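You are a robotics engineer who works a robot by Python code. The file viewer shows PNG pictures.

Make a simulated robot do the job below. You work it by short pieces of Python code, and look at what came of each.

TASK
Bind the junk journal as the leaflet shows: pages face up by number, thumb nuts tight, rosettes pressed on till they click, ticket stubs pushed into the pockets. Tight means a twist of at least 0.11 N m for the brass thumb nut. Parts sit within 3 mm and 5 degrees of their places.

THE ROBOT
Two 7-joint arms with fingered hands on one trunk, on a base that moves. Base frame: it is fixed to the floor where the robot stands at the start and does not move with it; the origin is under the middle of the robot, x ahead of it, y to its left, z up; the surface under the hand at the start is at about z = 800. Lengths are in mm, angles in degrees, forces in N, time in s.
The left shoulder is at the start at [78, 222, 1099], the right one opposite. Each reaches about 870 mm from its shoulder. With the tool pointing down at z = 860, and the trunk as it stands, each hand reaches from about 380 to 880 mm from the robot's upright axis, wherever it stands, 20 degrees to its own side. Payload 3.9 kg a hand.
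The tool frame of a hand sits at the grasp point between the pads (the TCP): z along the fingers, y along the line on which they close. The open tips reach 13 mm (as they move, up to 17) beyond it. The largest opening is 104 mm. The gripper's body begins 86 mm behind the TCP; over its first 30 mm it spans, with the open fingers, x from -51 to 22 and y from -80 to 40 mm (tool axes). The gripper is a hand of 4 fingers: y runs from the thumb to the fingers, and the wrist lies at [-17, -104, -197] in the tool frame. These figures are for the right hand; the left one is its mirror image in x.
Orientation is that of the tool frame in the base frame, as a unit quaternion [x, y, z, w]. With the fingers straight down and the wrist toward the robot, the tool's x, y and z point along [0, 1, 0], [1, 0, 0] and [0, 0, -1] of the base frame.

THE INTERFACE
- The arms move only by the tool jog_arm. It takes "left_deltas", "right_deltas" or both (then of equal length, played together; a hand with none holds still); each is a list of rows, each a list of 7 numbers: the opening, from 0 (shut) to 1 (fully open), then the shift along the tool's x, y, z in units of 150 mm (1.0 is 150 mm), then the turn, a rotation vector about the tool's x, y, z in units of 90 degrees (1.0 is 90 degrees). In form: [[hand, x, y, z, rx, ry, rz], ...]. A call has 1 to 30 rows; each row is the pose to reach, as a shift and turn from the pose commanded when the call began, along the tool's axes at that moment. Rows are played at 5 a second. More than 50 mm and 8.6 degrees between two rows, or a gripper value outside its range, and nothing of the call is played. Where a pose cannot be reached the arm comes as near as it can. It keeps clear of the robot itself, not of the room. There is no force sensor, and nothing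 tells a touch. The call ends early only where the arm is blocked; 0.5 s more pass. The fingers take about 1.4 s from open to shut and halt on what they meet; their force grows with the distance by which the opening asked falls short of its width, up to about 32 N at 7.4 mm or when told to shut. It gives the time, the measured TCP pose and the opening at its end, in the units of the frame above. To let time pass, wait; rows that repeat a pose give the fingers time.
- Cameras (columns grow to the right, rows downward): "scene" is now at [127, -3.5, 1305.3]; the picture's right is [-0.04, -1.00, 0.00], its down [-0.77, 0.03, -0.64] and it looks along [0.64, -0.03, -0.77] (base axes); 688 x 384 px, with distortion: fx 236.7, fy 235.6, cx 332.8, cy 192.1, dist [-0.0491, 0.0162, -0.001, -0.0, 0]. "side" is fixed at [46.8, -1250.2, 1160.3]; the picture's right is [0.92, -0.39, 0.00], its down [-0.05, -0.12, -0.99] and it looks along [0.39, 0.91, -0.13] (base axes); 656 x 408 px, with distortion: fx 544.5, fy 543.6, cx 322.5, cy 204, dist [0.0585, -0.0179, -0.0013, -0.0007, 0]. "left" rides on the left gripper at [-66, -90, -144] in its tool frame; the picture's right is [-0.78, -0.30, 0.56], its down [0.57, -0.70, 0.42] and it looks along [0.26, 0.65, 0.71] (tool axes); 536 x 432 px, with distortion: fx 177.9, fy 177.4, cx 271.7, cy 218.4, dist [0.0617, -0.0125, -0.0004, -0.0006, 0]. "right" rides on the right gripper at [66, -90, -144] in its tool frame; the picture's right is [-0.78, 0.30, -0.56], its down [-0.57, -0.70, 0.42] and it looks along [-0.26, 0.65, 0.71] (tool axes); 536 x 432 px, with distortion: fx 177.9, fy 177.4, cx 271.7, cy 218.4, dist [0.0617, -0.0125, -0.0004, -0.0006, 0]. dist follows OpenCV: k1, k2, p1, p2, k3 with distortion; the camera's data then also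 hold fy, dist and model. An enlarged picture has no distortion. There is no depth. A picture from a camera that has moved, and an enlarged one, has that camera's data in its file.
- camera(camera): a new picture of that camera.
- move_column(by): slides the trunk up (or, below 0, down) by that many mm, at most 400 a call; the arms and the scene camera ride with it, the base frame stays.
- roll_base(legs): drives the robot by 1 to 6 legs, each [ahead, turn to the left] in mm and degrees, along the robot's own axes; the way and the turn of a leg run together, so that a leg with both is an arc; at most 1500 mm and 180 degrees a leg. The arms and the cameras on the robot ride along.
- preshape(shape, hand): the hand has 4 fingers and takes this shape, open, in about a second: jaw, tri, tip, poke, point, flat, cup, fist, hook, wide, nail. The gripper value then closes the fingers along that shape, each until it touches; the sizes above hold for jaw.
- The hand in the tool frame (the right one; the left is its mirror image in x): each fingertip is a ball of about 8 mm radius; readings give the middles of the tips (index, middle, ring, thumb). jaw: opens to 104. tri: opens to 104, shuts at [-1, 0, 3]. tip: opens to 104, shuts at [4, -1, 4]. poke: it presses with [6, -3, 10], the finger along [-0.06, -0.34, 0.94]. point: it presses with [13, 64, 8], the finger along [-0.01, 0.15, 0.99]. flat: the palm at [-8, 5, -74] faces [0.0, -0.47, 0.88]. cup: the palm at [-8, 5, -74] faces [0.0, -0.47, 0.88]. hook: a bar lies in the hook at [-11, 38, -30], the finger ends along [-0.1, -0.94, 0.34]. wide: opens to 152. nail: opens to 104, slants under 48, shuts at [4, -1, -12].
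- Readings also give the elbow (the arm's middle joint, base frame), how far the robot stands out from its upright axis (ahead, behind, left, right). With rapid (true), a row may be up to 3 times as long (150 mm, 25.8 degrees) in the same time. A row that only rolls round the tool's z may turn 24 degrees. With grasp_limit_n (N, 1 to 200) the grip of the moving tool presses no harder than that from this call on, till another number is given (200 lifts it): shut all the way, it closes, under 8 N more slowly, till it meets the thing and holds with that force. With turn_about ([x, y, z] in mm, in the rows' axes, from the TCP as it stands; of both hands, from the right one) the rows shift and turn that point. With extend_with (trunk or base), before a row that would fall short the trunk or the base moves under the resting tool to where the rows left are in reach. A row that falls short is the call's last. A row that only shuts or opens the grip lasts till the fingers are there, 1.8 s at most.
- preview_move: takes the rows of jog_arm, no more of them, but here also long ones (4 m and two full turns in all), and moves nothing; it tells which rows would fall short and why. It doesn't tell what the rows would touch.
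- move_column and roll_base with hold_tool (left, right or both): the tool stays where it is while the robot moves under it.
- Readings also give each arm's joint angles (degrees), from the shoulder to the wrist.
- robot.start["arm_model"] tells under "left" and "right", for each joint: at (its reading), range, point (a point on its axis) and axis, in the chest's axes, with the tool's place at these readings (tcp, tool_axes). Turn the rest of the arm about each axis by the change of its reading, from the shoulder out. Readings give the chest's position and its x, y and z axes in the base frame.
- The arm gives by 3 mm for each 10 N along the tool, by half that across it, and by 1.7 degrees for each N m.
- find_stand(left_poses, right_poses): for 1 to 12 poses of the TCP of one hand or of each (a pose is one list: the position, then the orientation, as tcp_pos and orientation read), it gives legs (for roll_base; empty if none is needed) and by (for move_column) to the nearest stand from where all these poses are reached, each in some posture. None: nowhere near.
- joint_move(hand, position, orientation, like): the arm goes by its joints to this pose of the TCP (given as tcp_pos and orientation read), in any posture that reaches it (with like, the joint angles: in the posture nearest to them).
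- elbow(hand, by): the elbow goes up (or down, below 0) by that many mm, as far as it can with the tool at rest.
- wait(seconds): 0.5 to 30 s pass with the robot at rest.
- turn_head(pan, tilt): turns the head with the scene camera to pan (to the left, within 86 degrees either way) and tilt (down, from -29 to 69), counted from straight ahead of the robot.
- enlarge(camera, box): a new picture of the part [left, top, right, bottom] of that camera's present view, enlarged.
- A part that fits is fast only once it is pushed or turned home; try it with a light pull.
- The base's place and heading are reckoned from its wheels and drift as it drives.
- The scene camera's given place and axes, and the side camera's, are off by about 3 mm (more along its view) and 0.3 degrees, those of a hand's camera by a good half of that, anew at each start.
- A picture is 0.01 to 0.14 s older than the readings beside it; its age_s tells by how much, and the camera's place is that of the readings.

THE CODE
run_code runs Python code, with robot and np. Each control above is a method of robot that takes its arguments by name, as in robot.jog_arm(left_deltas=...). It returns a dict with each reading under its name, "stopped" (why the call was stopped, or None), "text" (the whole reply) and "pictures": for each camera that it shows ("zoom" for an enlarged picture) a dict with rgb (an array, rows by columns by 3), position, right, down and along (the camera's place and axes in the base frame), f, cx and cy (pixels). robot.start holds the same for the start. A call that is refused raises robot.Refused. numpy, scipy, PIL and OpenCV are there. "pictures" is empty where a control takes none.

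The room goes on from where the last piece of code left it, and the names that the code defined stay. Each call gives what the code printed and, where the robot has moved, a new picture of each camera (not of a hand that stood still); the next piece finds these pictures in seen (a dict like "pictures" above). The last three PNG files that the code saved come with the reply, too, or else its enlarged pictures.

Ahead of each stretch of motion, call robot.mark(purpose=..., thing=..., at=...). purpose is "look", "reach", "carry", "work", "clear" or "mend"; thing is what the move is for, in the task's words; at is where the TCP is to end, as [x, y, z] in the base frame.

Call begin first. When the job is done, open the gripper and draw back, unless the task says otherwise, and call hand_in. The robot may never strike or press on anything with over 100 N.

Request:
begin()

```text
The code runs in /workdir/runs/start0.
clock: 0.0
left_tcp_pos: [448.2, 234.6, 1022.4]
left_orientation: [0.707, 0.707, 0.0, 0.0]
left_finger_gap: 103.7
left_shape: jaw
left_fingertips: [[-11.6, 58.9, 2.8], [10.7, 59.9, 4.0], [35.1, 60.3, 0.6], [-0.5, -59.7, 0.6]]
left_joint angles: [23.0, 88.6, 4.7, 126.4, -99.5, 84.5, -137.0]
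left_elbow: [138.4, 505.0, 1112.7]
right_tcp_pos: [504.1, -127.7, 1046.0]
right_orientation: [0.707, 0.707, -0.001, 0.0]
right_finger_gap: 103.5
right_shape: jaw
right_fingertips: [[11.9, 58.9, 2.8], [-11.4, 60.0, 4.3], [-35.2, 58.4, -0.1], [0.0, -60.2, 1.1]]
right_joint angles: [62.9, 64.7, -28.0, 115.8, -113.3, 99.4, -127.2]
right_elbow: [281.9, -437.0, 1102.5]
trunk travel left (down, up): [-550.0, 390.0]
robot x, y, heading: [-1.0, -0.4, -0.0]
stands out: [580.0, 235.0, 576.0, 513.0]
chest position: [0.6, 0.5, 1097.3]
chest axes: [[1.0, 0.0, -0.0002], [0.0, 1.0, 0.0], [0.0002, 0.0, 1.0]]
head pan, tilt: [-2.5, 50.1]
at 0 s; pictures: scene, right, left, side
```

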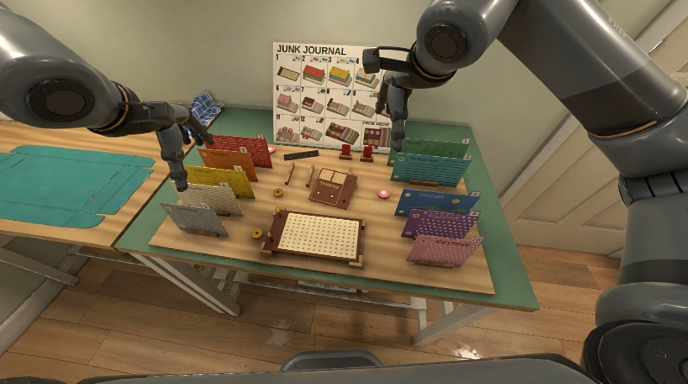

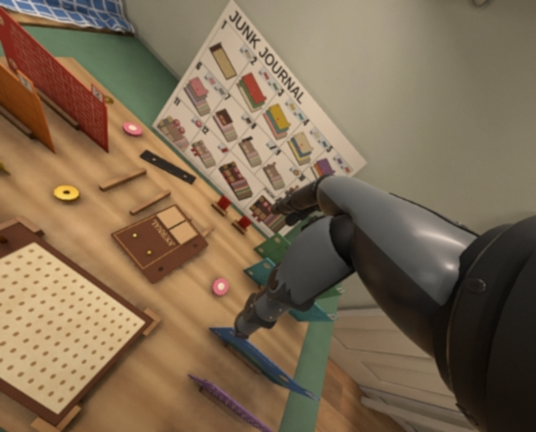

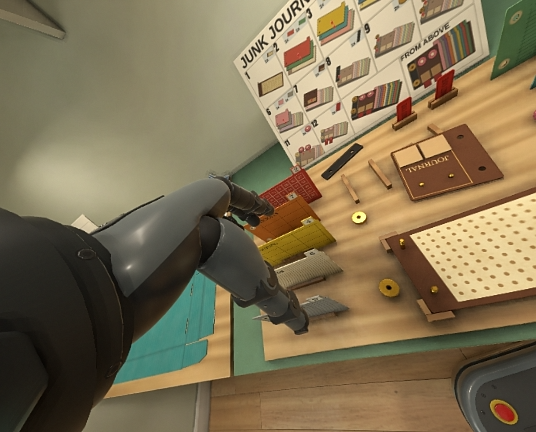

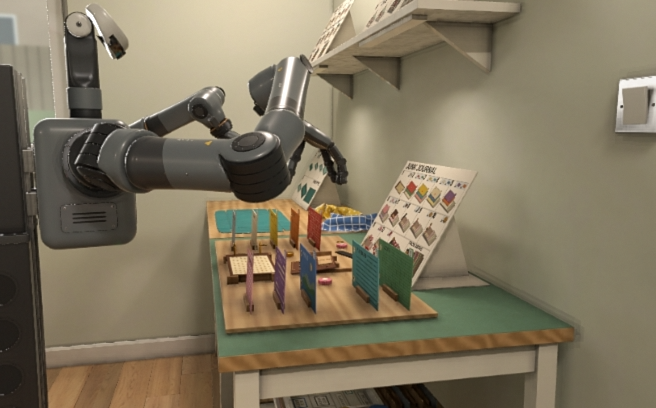

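```python
from PIL import Image
import cv2, json
print(robot.start.keys())
def show(r,name):
    Image.fromarray(r['pictures']['zoom']['rgb']).save(name)
r=robot.enlarge(camera='scene',box=[265,35,400,155]); show(r,'a.png'); print(r['text']); print({k:v for k,v in r['pictures']['zoom'].items() if k!='rgb'}, r['pictures']['zoom']['rgb'].shape)
r=robot.enlarge(camera='left',box=[230,0,500,180]); show(r,'b.png')
r=robot.enlarge(camera='right',box=[145,0,375,240]); show(r,'c.png')
```

```text
dict_keys(['stopped', 'text', 'clock', 'left_tcp_pos', 'left_orientation', 'left_finger_gap', 'left_shape', 'left_fingertips', 'left_joint angles', 'left_elbow', 'right_tcp_pos', 'right_orientation', 'right_finger_gap', 'right_shape', 'right_fingertips', 'right_joint angles', 'right_elbow', 'trunk travel left (down, up)', 'robot x, y, heading', 'stands out', 'chest position', 'chest axes', 'head pan, tilt', 'pictures', 'arm_model'])
3.09 times; it has an f, cx and cy of its own
{'position': array([ 127. ,   -3.5, 1305.3]), 'right': array([-4.39e-02, -9.99e-01,  1.00e-04]), 'down': array([-0.7667,  0.0336, -0.6411]), 'along': array([ 0.6405, -0.0282, -0.7675]), 'f': 731.6, 'cx': 344.8, 'cy': 497.5, 'age_s': 0.084} (382, 688, 3)
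at 0 s; pictures: a.png, b.png, c.png
```

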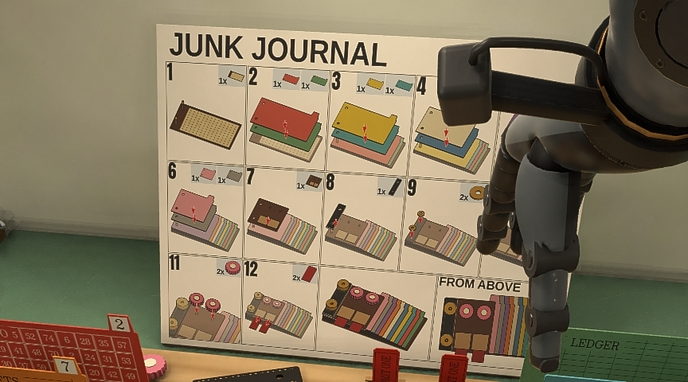

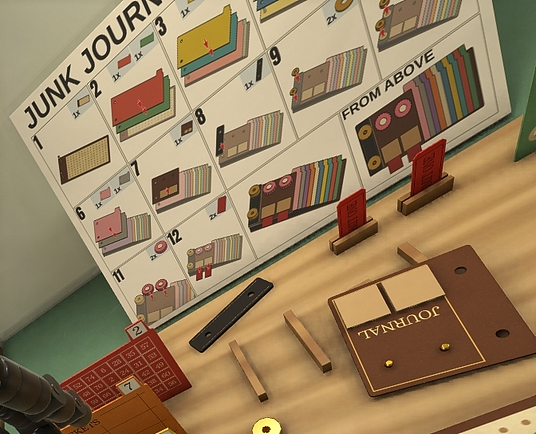

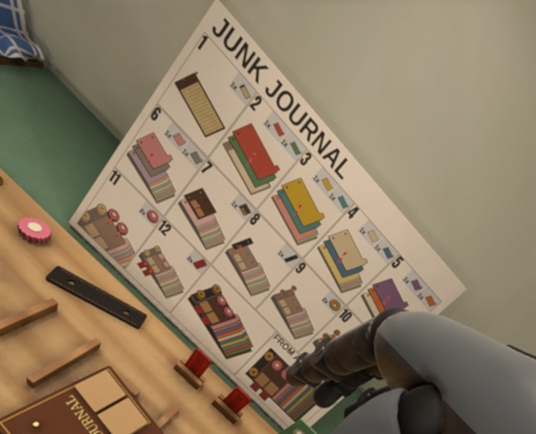

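```python
def Z(cam,box,name=None):
    r=robot.enlarge(camera=cam,box=[int(v) for v in box]); p=r['pictures']['zoom']
    if name: Image.fromarray(p['rgb']).save(name)
    return p
def up(p,name,s=2):
    im=Image.fromarray(p['rgb']); im.resize((im.width*s,im.height*s),Image.LANCZOS).save(name)
up(Z('scene',[270,50,385,114]),'a.png')
up(Z('scene',[270,92,385,156]),'b.png')
up(Z('side',[370,150,490,300]),'c.png')
```

```text
at 0 s; pictures: a.png, b.png, c.png
```

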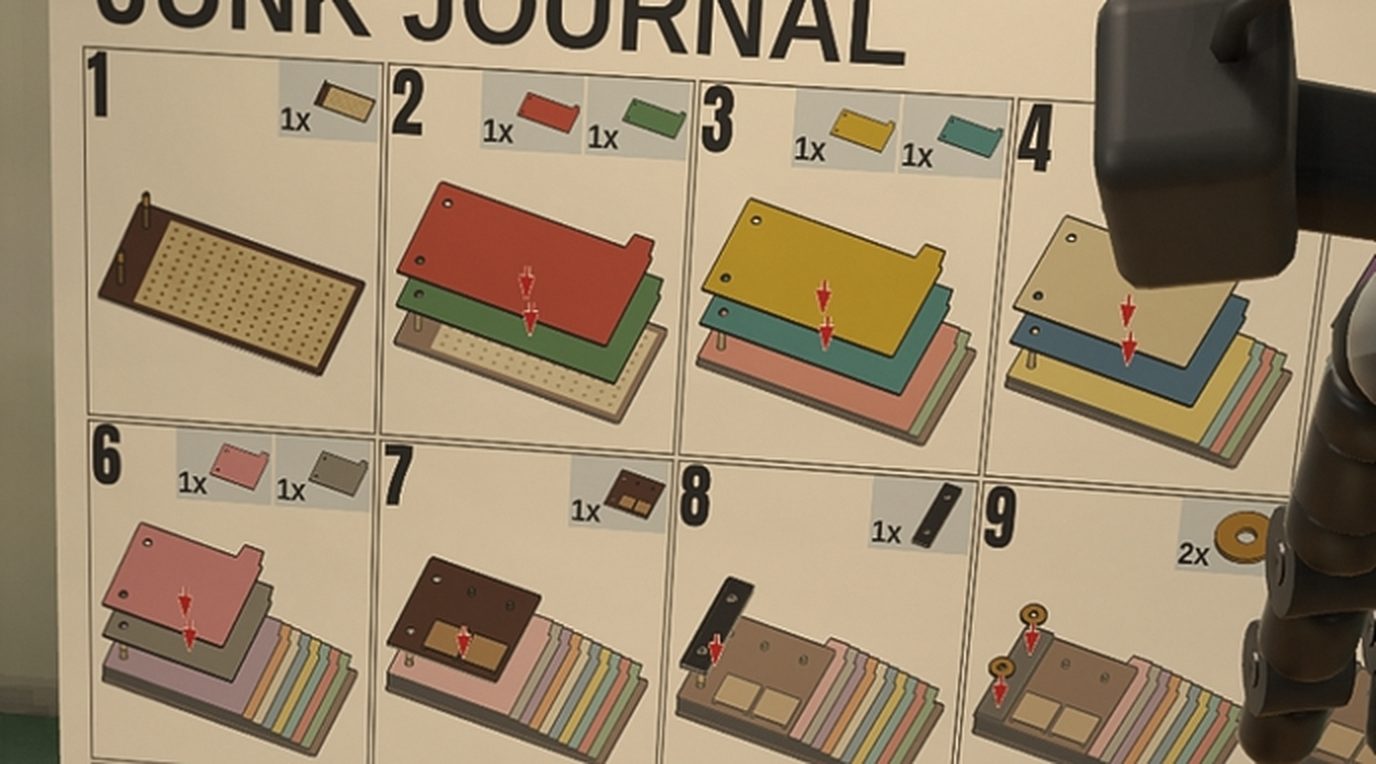

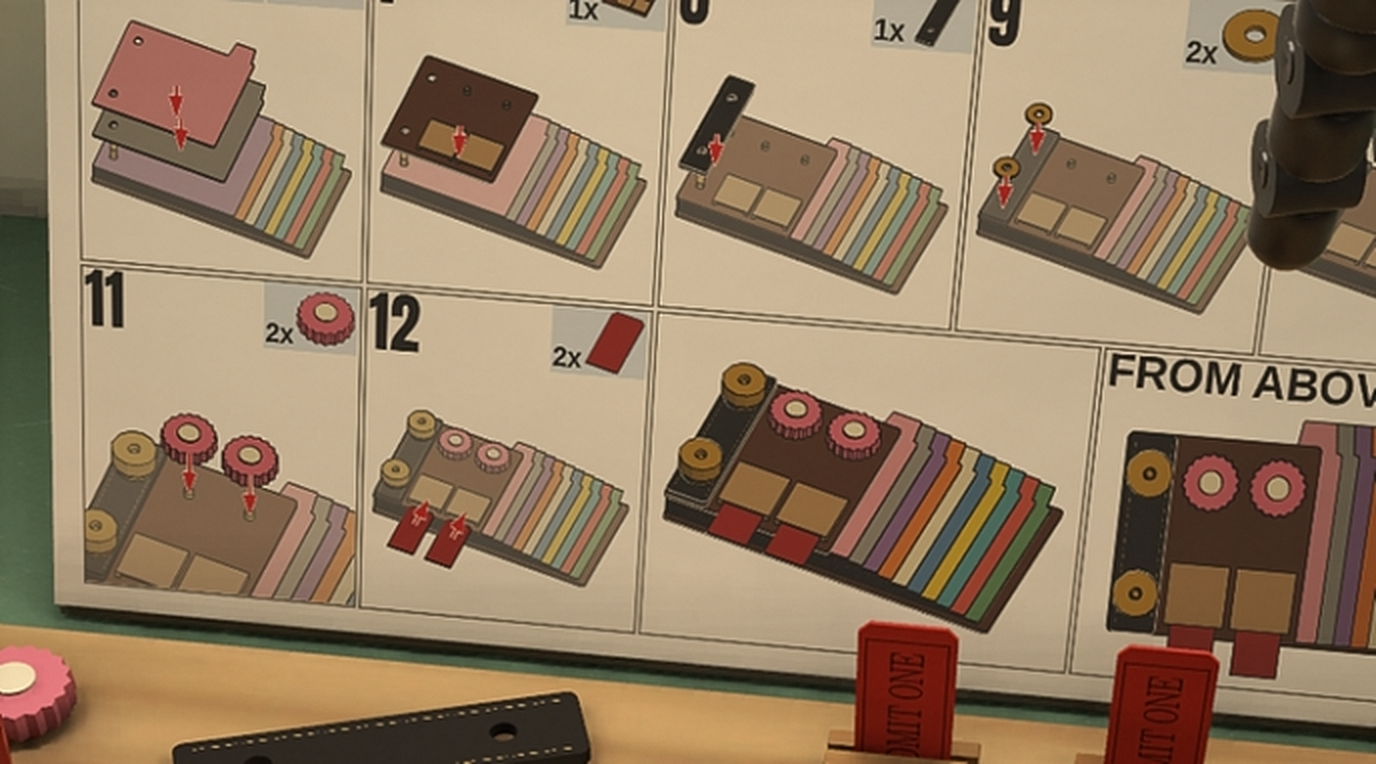

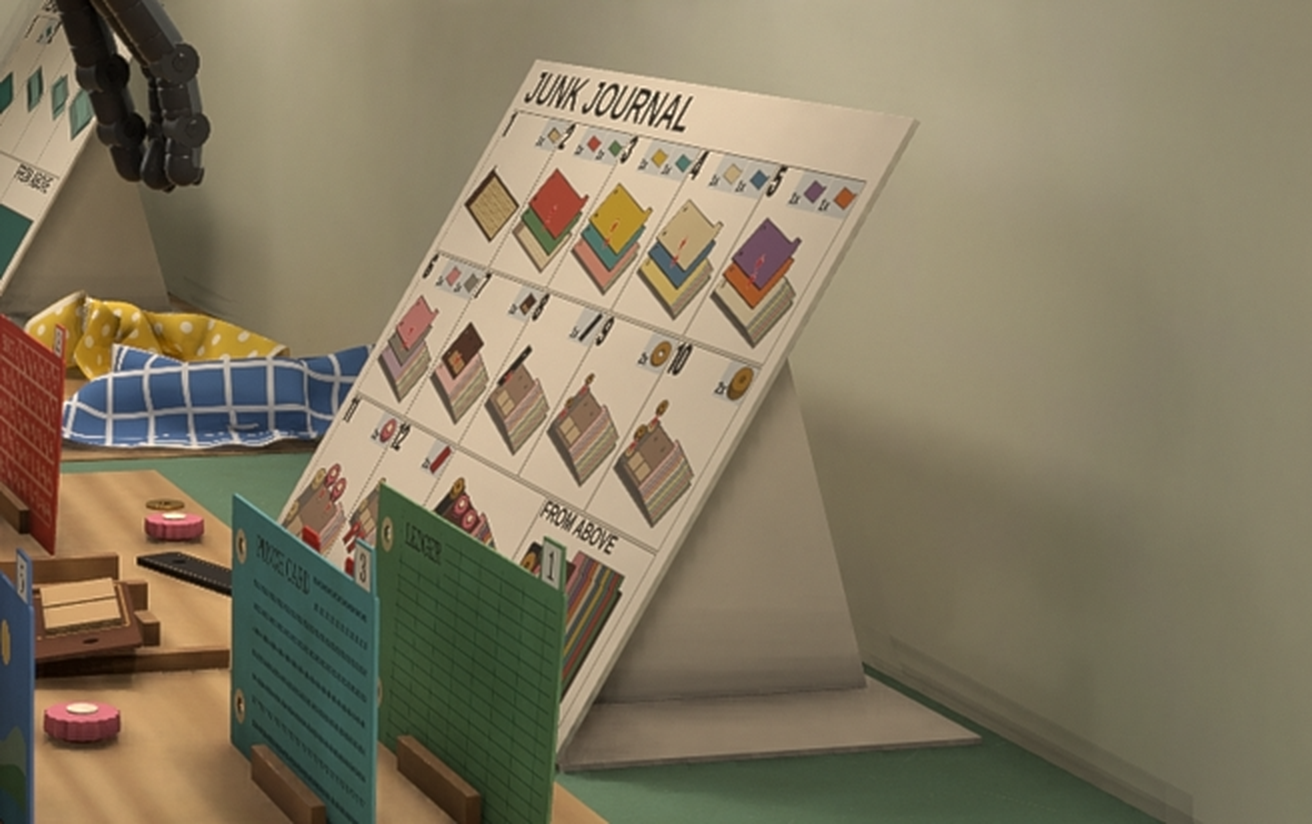

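```python
up(Z('scene',[235,195,375,275]),'a.png')
up(Z('scene',[260,135,400,215]),'b.png')
up(Z('scene',[140,120,300,250]),'c.png')
```

```text
at 0 s; pictures: a.png, b.png, c.png
```

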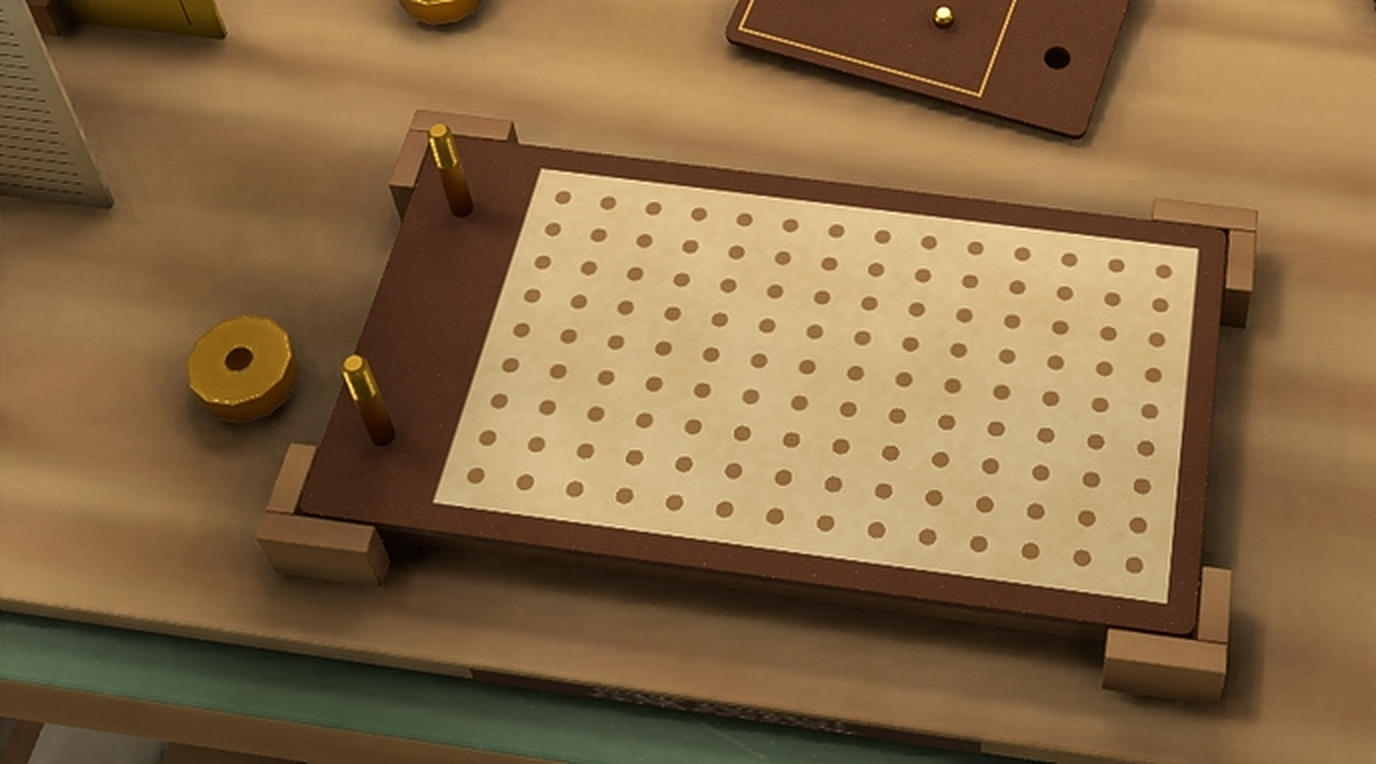

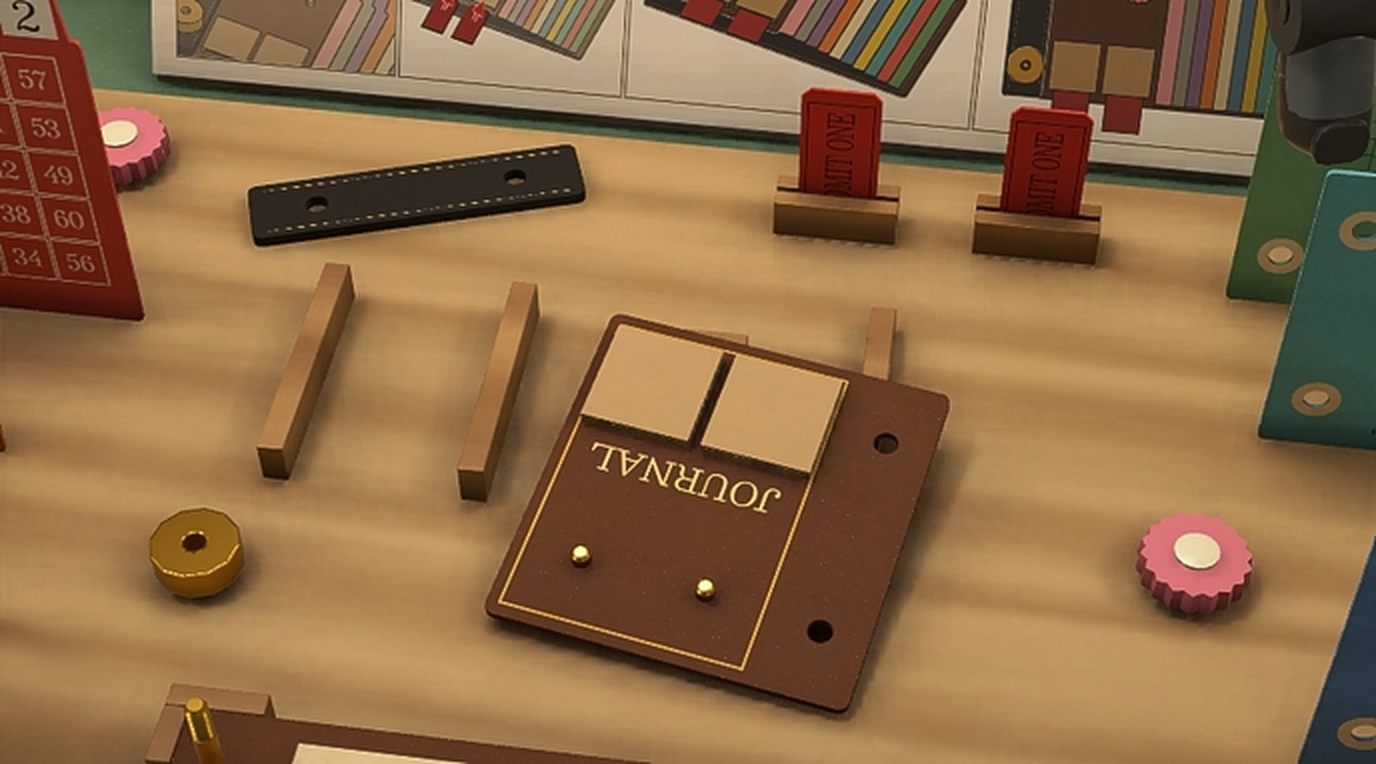

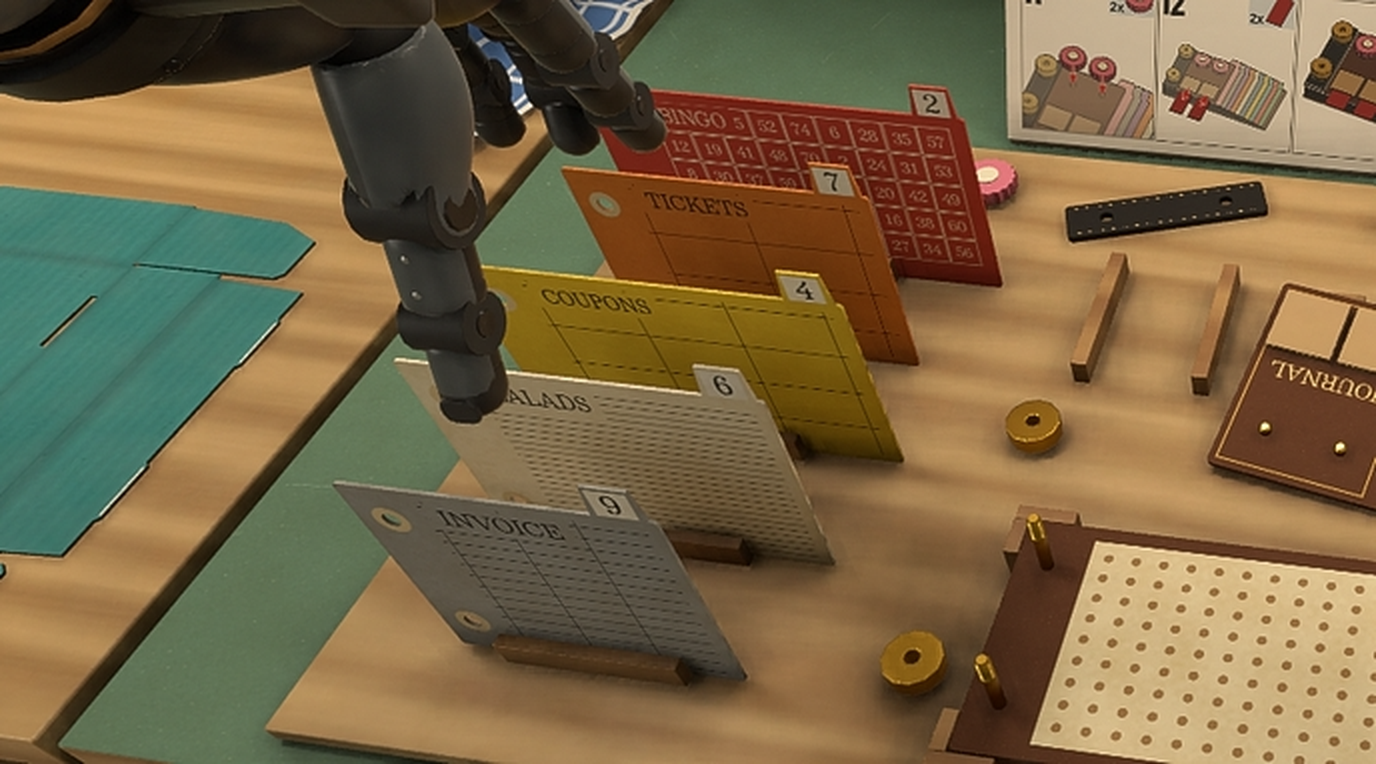

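```python
up(Z('scene',[370,130,510,275]),'a.png')
up(Z('side',[210,195,360,325]),'b.png')
up(Z('side',[300,215,445,325]),'c.png')
```

```text
at 0 s; pictures: a.png, b.png, c.png
```

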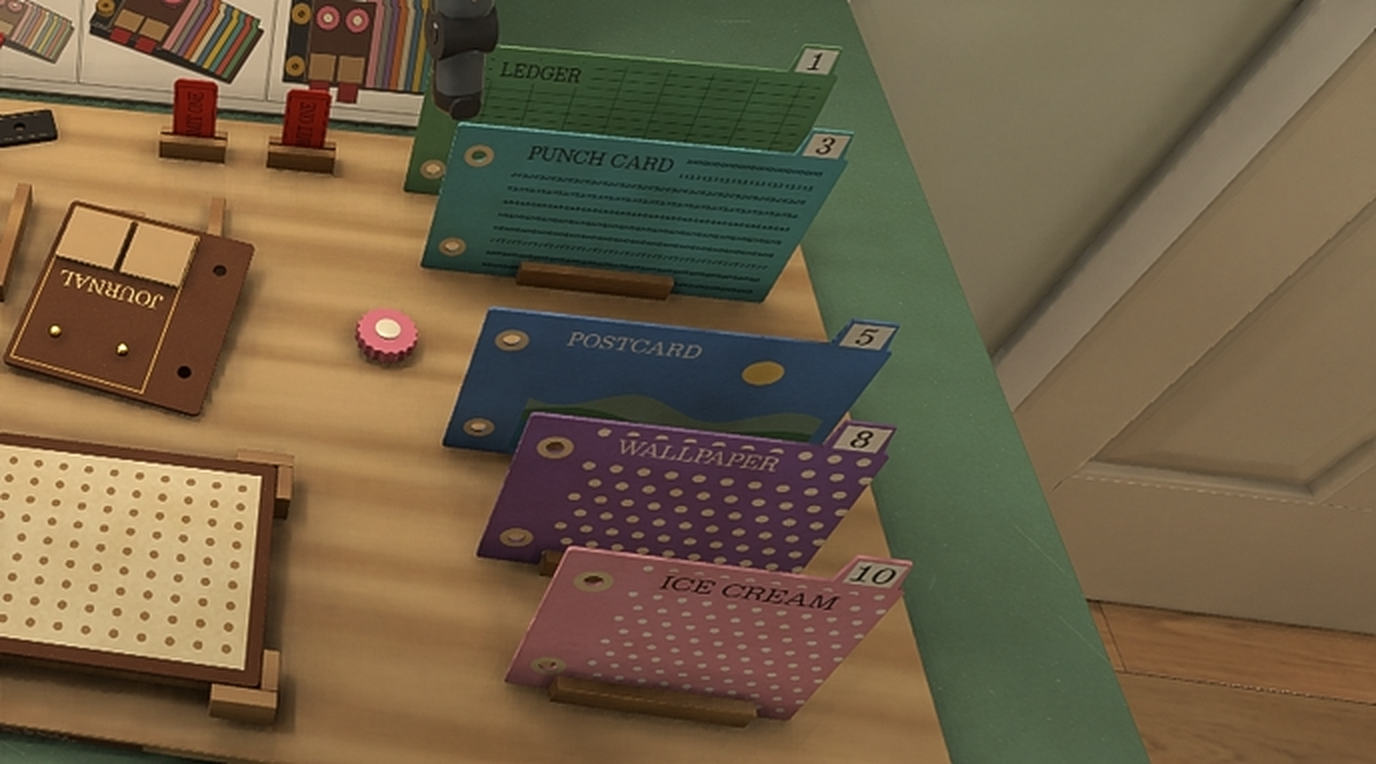

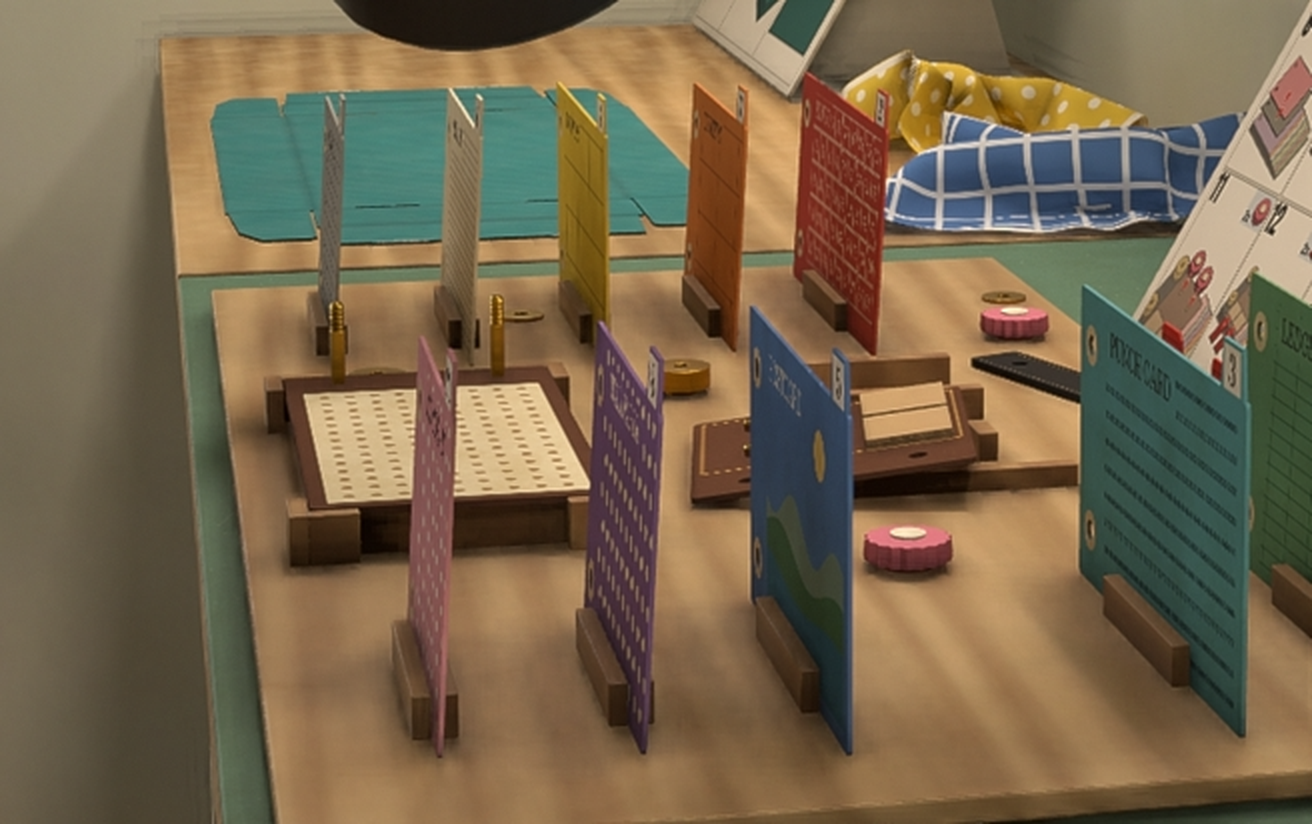

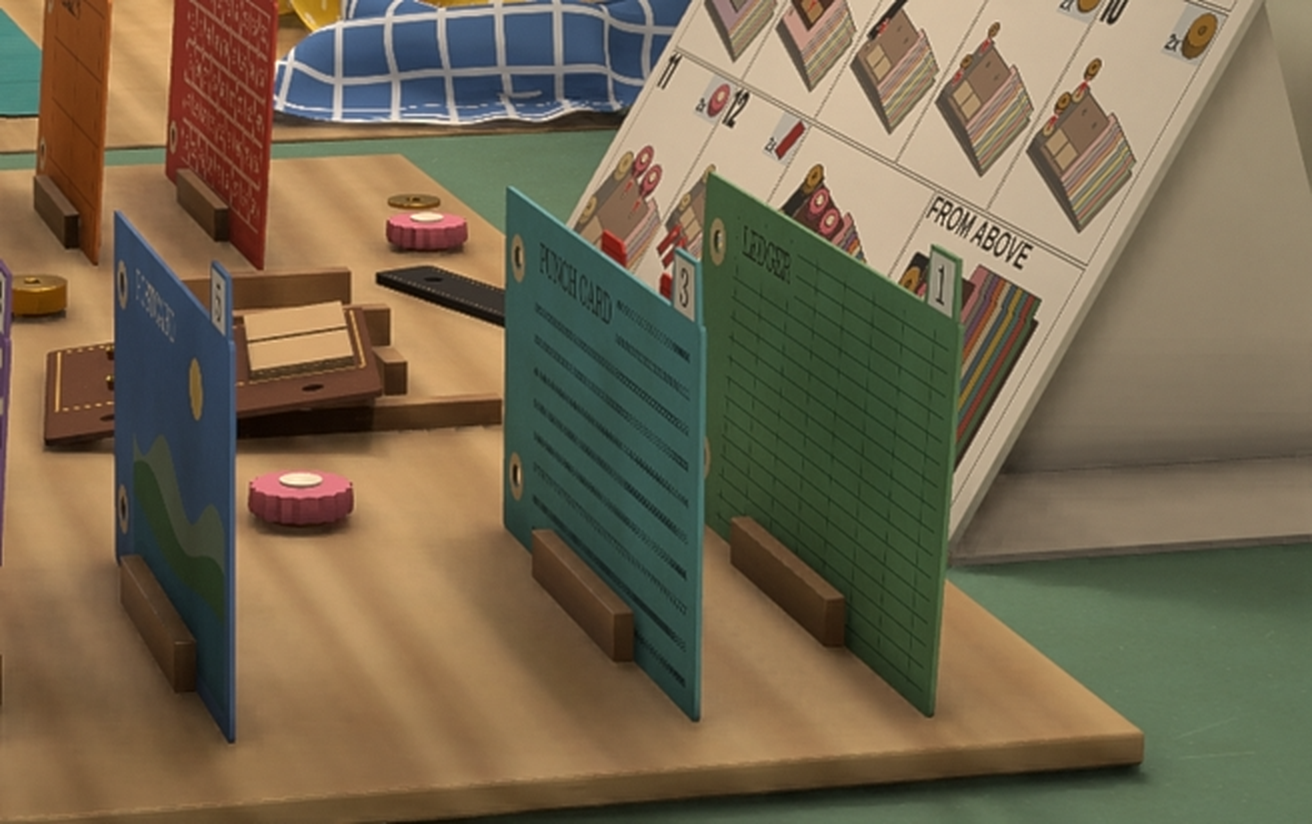

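```python
print(json.dumps(robot.start['arm_model'],default=lambda o:o.tolist()))
for k,p in robot.start['pictures'].items(): print(k,{a:b for a,b in p.items() if a!='rgb'})
print([m for m in dir(robot) if not m.startswith('_')])
```

```text
{"left": {"at": [23.04, 88.63, 4.74, 126.41, -99.47, 84.48, -137.02], "range": [[-66.0, 170.0], [-23.0, 147.0], [-147.0, 147.0], [2.0, 144.0], [-164.0, 164.0], [-115.0, 115.0], [-172.0, 172.0]], "point": [[69.8, 153.5, 0.1], [77.9, 222.5, 1.7], [88.7, 308.6, 1.7], [140.3, 506.1, 15.2], [228.7, 453.9, 62.5], [343.3, 251.6, 121.1], [376.4, 251.6, 77.1]], "axis": [[0.0, -0.9553, -0.2956], [0.9202, -0.1157, 0.3741], [-0.1246, -0.9922, -0.0004], [0.446, -0.0557, -0.8933], [-0.6393, 0.6787, -0.3615], [0.5445, 0.7315, 0.4104], [-0.6019, 0.0, 0.7986]], "slides": [false, false, false, false, false, false, false], "tcp": [447.8, 234.8, -75.5], "tool_axes": [[0.0001, 1.0, 0.0], [1.0, -0.0001, 0.0001], [0.0001, 0.0, -1.0]]}, "right": {"at": [62.86, 64.69, -27.98, 115.78, -113.3, 99.38, -127.21], "range": [[-66.0, 170.0], [-23.0, 147.0], [-147.0, 147.0], [2.0, 144.0], [-164.0, 164.0], [-115.0, 115.0], [-172.0, 172.0]], "point": [[69.8, -153.6, 0.1], [88.1, -219.8, 10.7], [140.3, -288.8, 4.1], [283.1, -435.3, 3.7], [349.7, -364.6, 61.6], [398.3, -145.3, 145.6], [431.3, -145.2, 101.6]], "axis": [[0.0, -0.9554, 0.2955], [-0.456, -0.2629, -0.8502], [0.6012, -0.7954, -0.0764], [-0.3656, -0.3589, 0.8588], [0.3784, 0.7857, 0.4894], [-0.6364, 0.6048, -0.4788], [0.6015, 0.0005, -0.7989]], "slides": [false, false, false, false, false, false, false], "tcp": [502.6, -128.4, -51.0], "tool_axes": [[-0.0003, 1.0, 0.0004], [1.0, 0.0003, -0.0004], [-0.0004, 0.0004, -1.0]]}}
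scene {'position': array([ 127. ,   -3.5, 1305.3]), 'right': array([-4.39e-02, -9.99e-01,  1.00e-04]), 'down': array([-0.7667,  0.0336, -0.6411]), 'along': array([ 0.6405, -0.0282, -0.7675]), 'f': 236.7, 'cx': 332.8, 'cy': 192.1, 'fy': 235.6, 'dist': array([-0.0491,  0.0162, -0.001 , -0.    ,  0.    ]), 'model': 'radial', 'age_s': 0.084}
right {'position': array([ 413.5,  -62.6, 1190. ]), 'right': array([ 0.2967, -0.7754,  0.5575]), 'down': array([-0.7012, -0.5731, -0.4239]), 'along': array([ 0.6483, -0.2652, -0.7138]), 'f': 177.9, 'cx': 271.7, 'cy': 218.4, 'fy': 177.4, 'dist': array([ 0.0617, -0.0125, -0.0004, -0.0006,  0.    ]), 'model': 'radial', 'age_s': 0.103}
left {'position': array([ 358.4,  169.6, 1164.7]), 'right': array([-0.297 , -0.7758, -0.5566]), 'down': array([-0.7001,  0.5734, -0.4256]), 'along': array([ 0.6493,  0.2633, -0.7135]), 'f': 177.9, 'cx': 271.7, 'cy': 218.4, 'fy': 177.4, 'dist': array([ 0.0617, -0.0125, -0.0004, -0.0006,  0.    ]), 'model': 'radial', 'age_s': 0.096}
side {'position': array([   46.8, -1250.2,  1160.3]), 'right': array([ 0.9192, -0.3937,  0.    ]), 'down': array([-0.0518, -0.121 , -0.9913]), 'along': array([ 0.3903,  0.9112, -0.1316]), 'f': 544.5, 'cx': 322.5, 'cy': 204.0, 'fy': 543.6, 'dist': array([ 0.0585, -0.0179, -0.0013, -0.0007,  0.    ]), 'model': 'radial', 'age_s': 0.087}
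['Refused', 'start']
at 0 s; pictures: none, as the robot has not moved
```

```python
from scipy.spatial.transform import Rotation as Rot, Slerp
from scipy.optimize import least_squares
np.set_printoptions(precision=2,suppress=True,linewidth=170)
P={}
def ZZ(key,cam,box,name=None,s=2):
    p=dict(Z(cam,box)); p['cam']=cam; p['s']=s; P[key]=p
    if name: up(p,name,s)
    return p
def ray(p,uv,s=None):
    if isinstance(p,str): p=P[p]
    s=p.get('s',1) if s is None else s
    u=(uv[0]+0.5)/s-0.5; v=(uv[1]+0.5)/s-0.5
    if 'dist' in p:
        K=np.array([[p['f'],0,p['cx']],[0,p['fy'],p['cy']],[0,0,1.]])
        x,y=cv2.undistortPoints(np.array([[[u,v]]],float),K,np.array(p['dist']))[0,0]
    else:
        x=(u-p['cx'])/p['f']; y=(v-p['cy'])/p['f']
    d=p['along']+x*p['right']+y*p['down']
    return np.array(p['position'],float), d/np.linalg.norm(d)
def proj(p,X,s=None):
    if isinstance(p,str): p=P[p]
    s=p.get('s',1) if s is None else s
    X=np.asarray(X,float); d=X-p['position']
    M=np.linalg.inv(np.stack([p['right'],p['down'],p['along']],1))
    c=d@M.T; x=c[...,0]/c[...,2]; y=c[...,1]/c[...,2]
    if 'dist' in p:
        k1,k2,p1,p2,k3=p['dist']; r2=x*x+y*y; f=1+k1*r2+k2*r2*r2
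        x,y=x*f+2*p1*x*y+p2*(r2+2*x*x), y*f+p1*(r2+2*y*y)+2*p2*x*y
    u=x*p['f']+p['cx']; v=y*p.get('fy',p['f'])+p['cy']
    return np.stack([(u+.5)*s-.5,(v+.5)*s-.5],-1)
def onz(p,uv,z,s=None):
    o,d=ray(p,uv,s); return o+d*(z-o[2])/d[2]
def onplane(p,uv,q,n,s=None):
    o,d=ray(p,uv,s); n=np.asarray(n,float); return o+d*((np.asarray(q)-o)@n)/(d@n)
def tri(*obs):
    A=np.zeros((3,3));b=np.zeros(3);rs=[]
    for p,uv in obs:
        o,d=ray(p,uv); M=np.eye(3)-np.outer(d,d); A+=M;b+=M@o; rs.append((o,M))
    X=np.linalg.solve(A,b); return X,np.array([np.linalg.norm(M@(X-o)) for o,M in rs])
ZZ('s1','scene',[235,195,375,275])
ZZ('s2','scene',[260,135,400,215])
ZZ('s3','scene',[140,120,300,250])
ZZ('s4','scene',[370,130,510,275])
ZZ('d1','side',[210,195,360,325])
ZZ('d2','side',[300,215,445,325])
ZZ('l1','left',[365,215,475,330],'a.png')
ZZ('l2','left',[320,90,510,230],'b.png')
ZZ('r1','right',[80,110,260,300],'c.png')
```

```text
at 0 s; pictures: a.png, b.png, c.png
```

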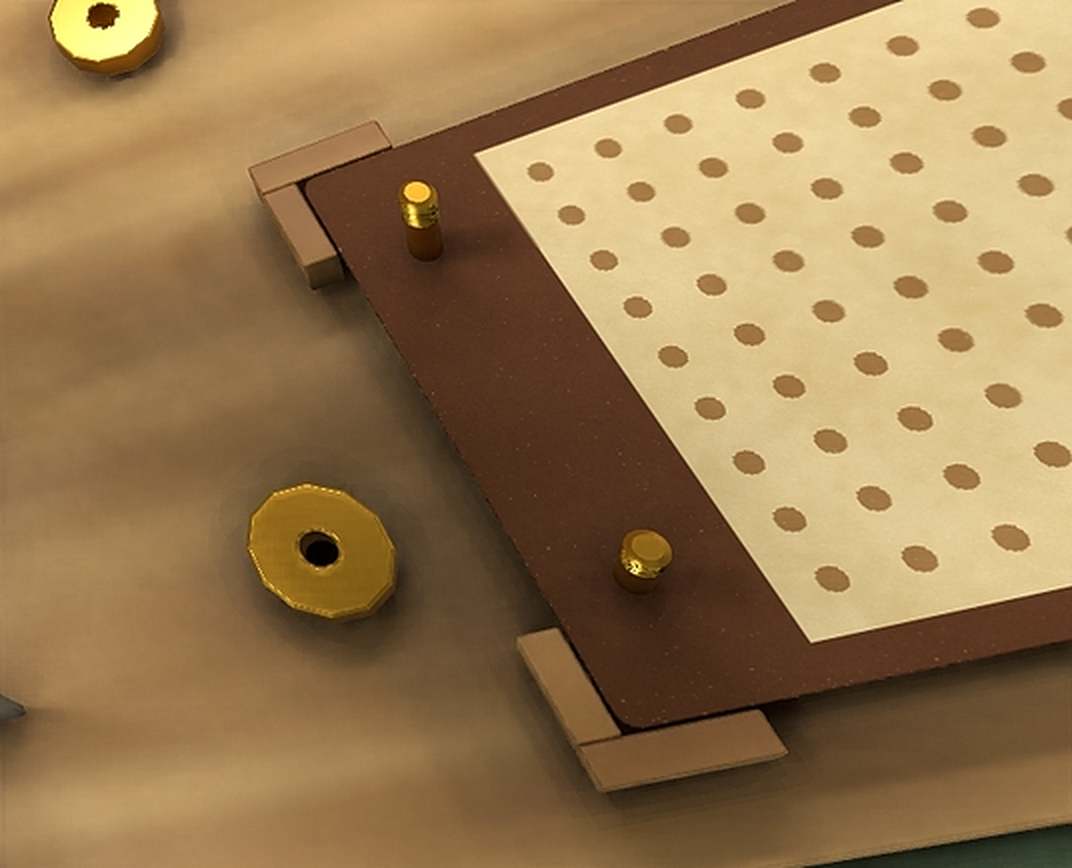

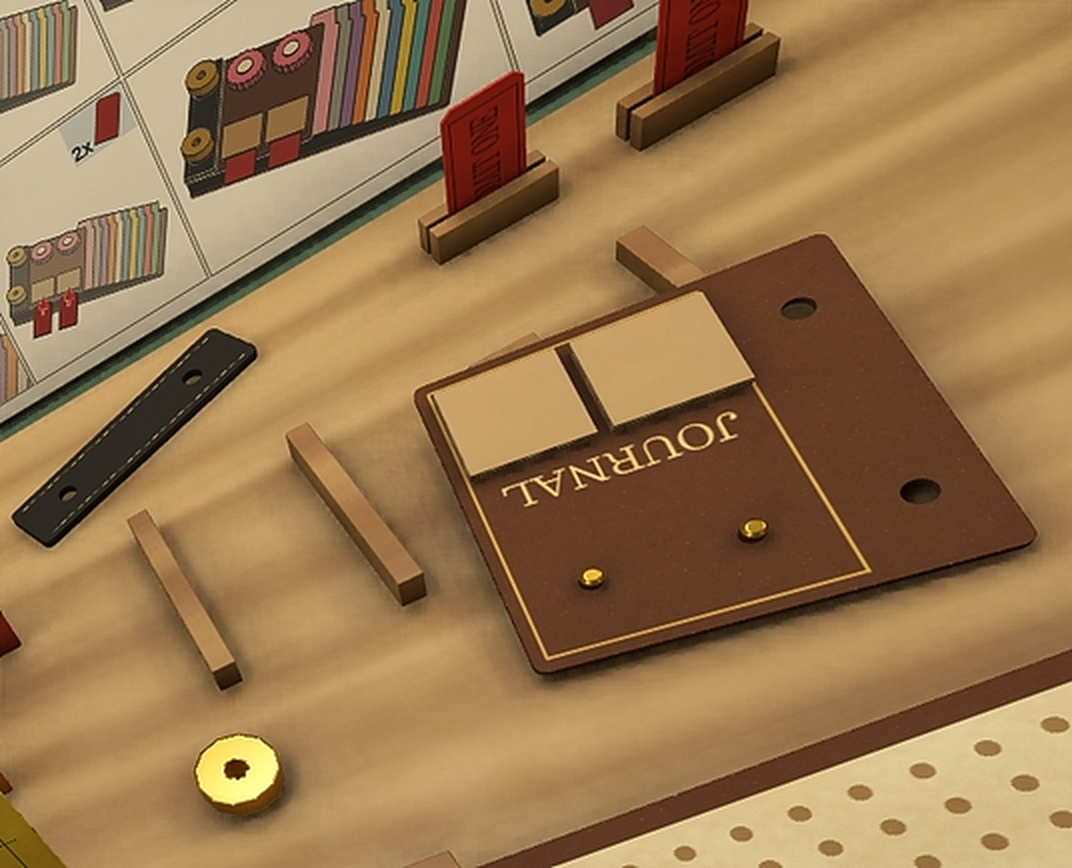

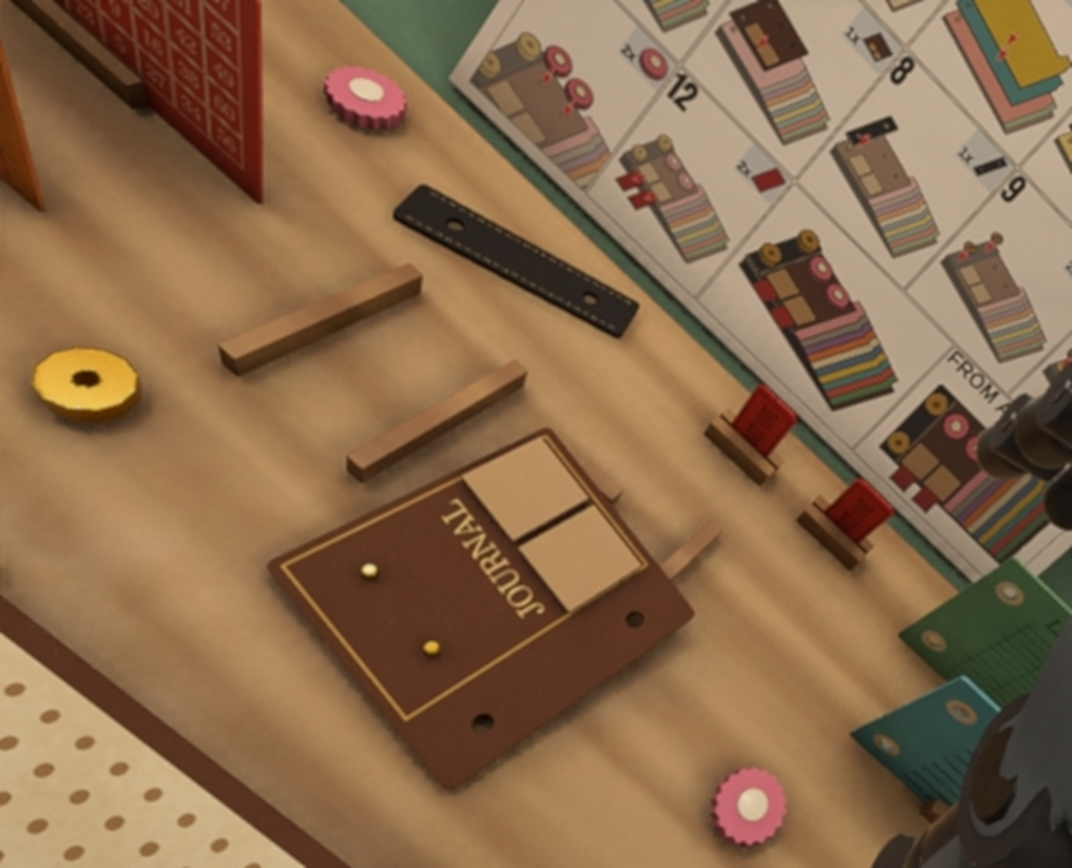

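```python
def T(name,*obs):
    X,e=tri(*obs); print(name,X,e); return X
T('postFar top',('s1',(440,131)),('l1',(419,191)),('d1',(497,296)))
T('postNear top',('s1',(354,363)),('l1',(649,546)),('d1',(336,302)))
T('paper FL',('s1',(541,169)),('l1',(474,154)))
T('paper NL',('s1',(434,502)),('l1',(811,642)),('d1',(302,393)))
T('paper NR',('s1',(1166,602)),('d1',(328,503)))
T('nutA top',('s1',(239,358)),('l1',(319,548)))
T('nutB top',('s2',(194,541)),('l2',(237,769)),('r1',(86,378)))
T('cover hole1',('s2',(886,443)),('l2',(798,308)),('r1',(635,619)),('d1',(918,455)))
T('cover hole2',('s2',(820,631)),('l2',(920,491)),('r1',(483,722)))
T('stud1',('s2',(581,553)),('l2',(592,576)),('r1',(369,570)))
T('stud2',('s2',(705,587)),('l2',(753,527)),('r1',(431,648)))
T('strip h1',('s2',(316,204)),('l2',(68,493)),('r1',(455,224)))
T('strip h2',('s2',(515,177)),('l2',(192,377)),('r1',(590,298)))
T('rosR',('s2',(1197,550)),('r1',(752,804)),('d1',(908,533)))
T('rosL',('s2',(119,133)),('r1',(366,90)),('d1',(1014,310)))
T('green bl',('s4',(405,190)),('r1',(900,634)))
T('teal bl',('s4',(422,266)),('r1',(852,734)),('d2',(504,527)))
T('teal tl',('s4',(457,124)),('r1',(964,677)),('d2',(509,187)))
T('teal br',('s4',(764,301)),('d2',(697,719)))
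T('teal hole top',('s4',(479,155)),('d2',(518,255)),('r1',(961,711)))
T('teal hole bot',('s4',(452,246)),('d2',(516,476)),('r1',(886,744)))
T('red br',('s3',(1001,285)),('r1',(262,201)),('d1',(877,353)))
```

```text
postFar top [448.75 110.3  870.36] [4.11 3.34 3.14]
postNear top [384.73 122.78 871.08] [4.14 3.27 2.35]
paper FL [464.54  91.09 824.51] [1.46 1.46]
paper NL [366.86 109.31 837.43] [4.2  3.46 2.15]
paper NR [334.56 -60.12 837.88] [1.32 1.32]
nutA top [414.38 163.71 818.91] [1.79 1.79]
nutB top [536.61 127.61 823.77] [2.75 1.6  1.27]
cover hole1 [560.78 -69.65 832.02] [2.7  4.09 1.47 4.32]
cover hole2 [502.1  -47.62 815.84] [1.9  1.3  1.23]
stud1 [528.27  18.52 822.02] [2.31 1.34 1.3 ]
stud2 [515.38 -16.19 820.69] [1.99 1.39 1.47]
strip h1 [690.09 105.27 813.07] [2.28 0.99 1.61]
strip h2 [702.34  39.92 811.29] [1.95 0.79 1.42]
rosR [ 519.42 -154.69  829.59] [2.02 0.92 2.89]
rosL [711.51 166.95 832.06] [3.74 1.52 4.07]
green bl [ 638.11 -190.01  809.7 ] [0.34 0.34]
teal bl [ 572.88 -185.89  817.43] [2.16 0.47 2.31]
teal tl [ 573.57 -184.67  919.66] [3.25 1.01 3.49]
teal br [ 540.03 -363.97  817.43] [2.47 2.47]
teal hole top [ 570.02 -197.74  901.99] [2.83 3.63 0.84]
teal hole bot [ 570.07 -197.81  835.94] [2.24 3.11 0.91]
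red br [636.64 152.58 821.27] [4.16 1.1  4.07]
at 0 s; pictures: none, as the robot has not moved
```

```python
ZZ('dh','side',[215,45,375,205],'a.png')
ZZ('sh','scene',[340,0,520,160],'b.png')
ZZ('sh2','scene',[60,50,240,200],'c.png')
```

```text
at 0 s; pictures: a.png, b.png, c.png
```

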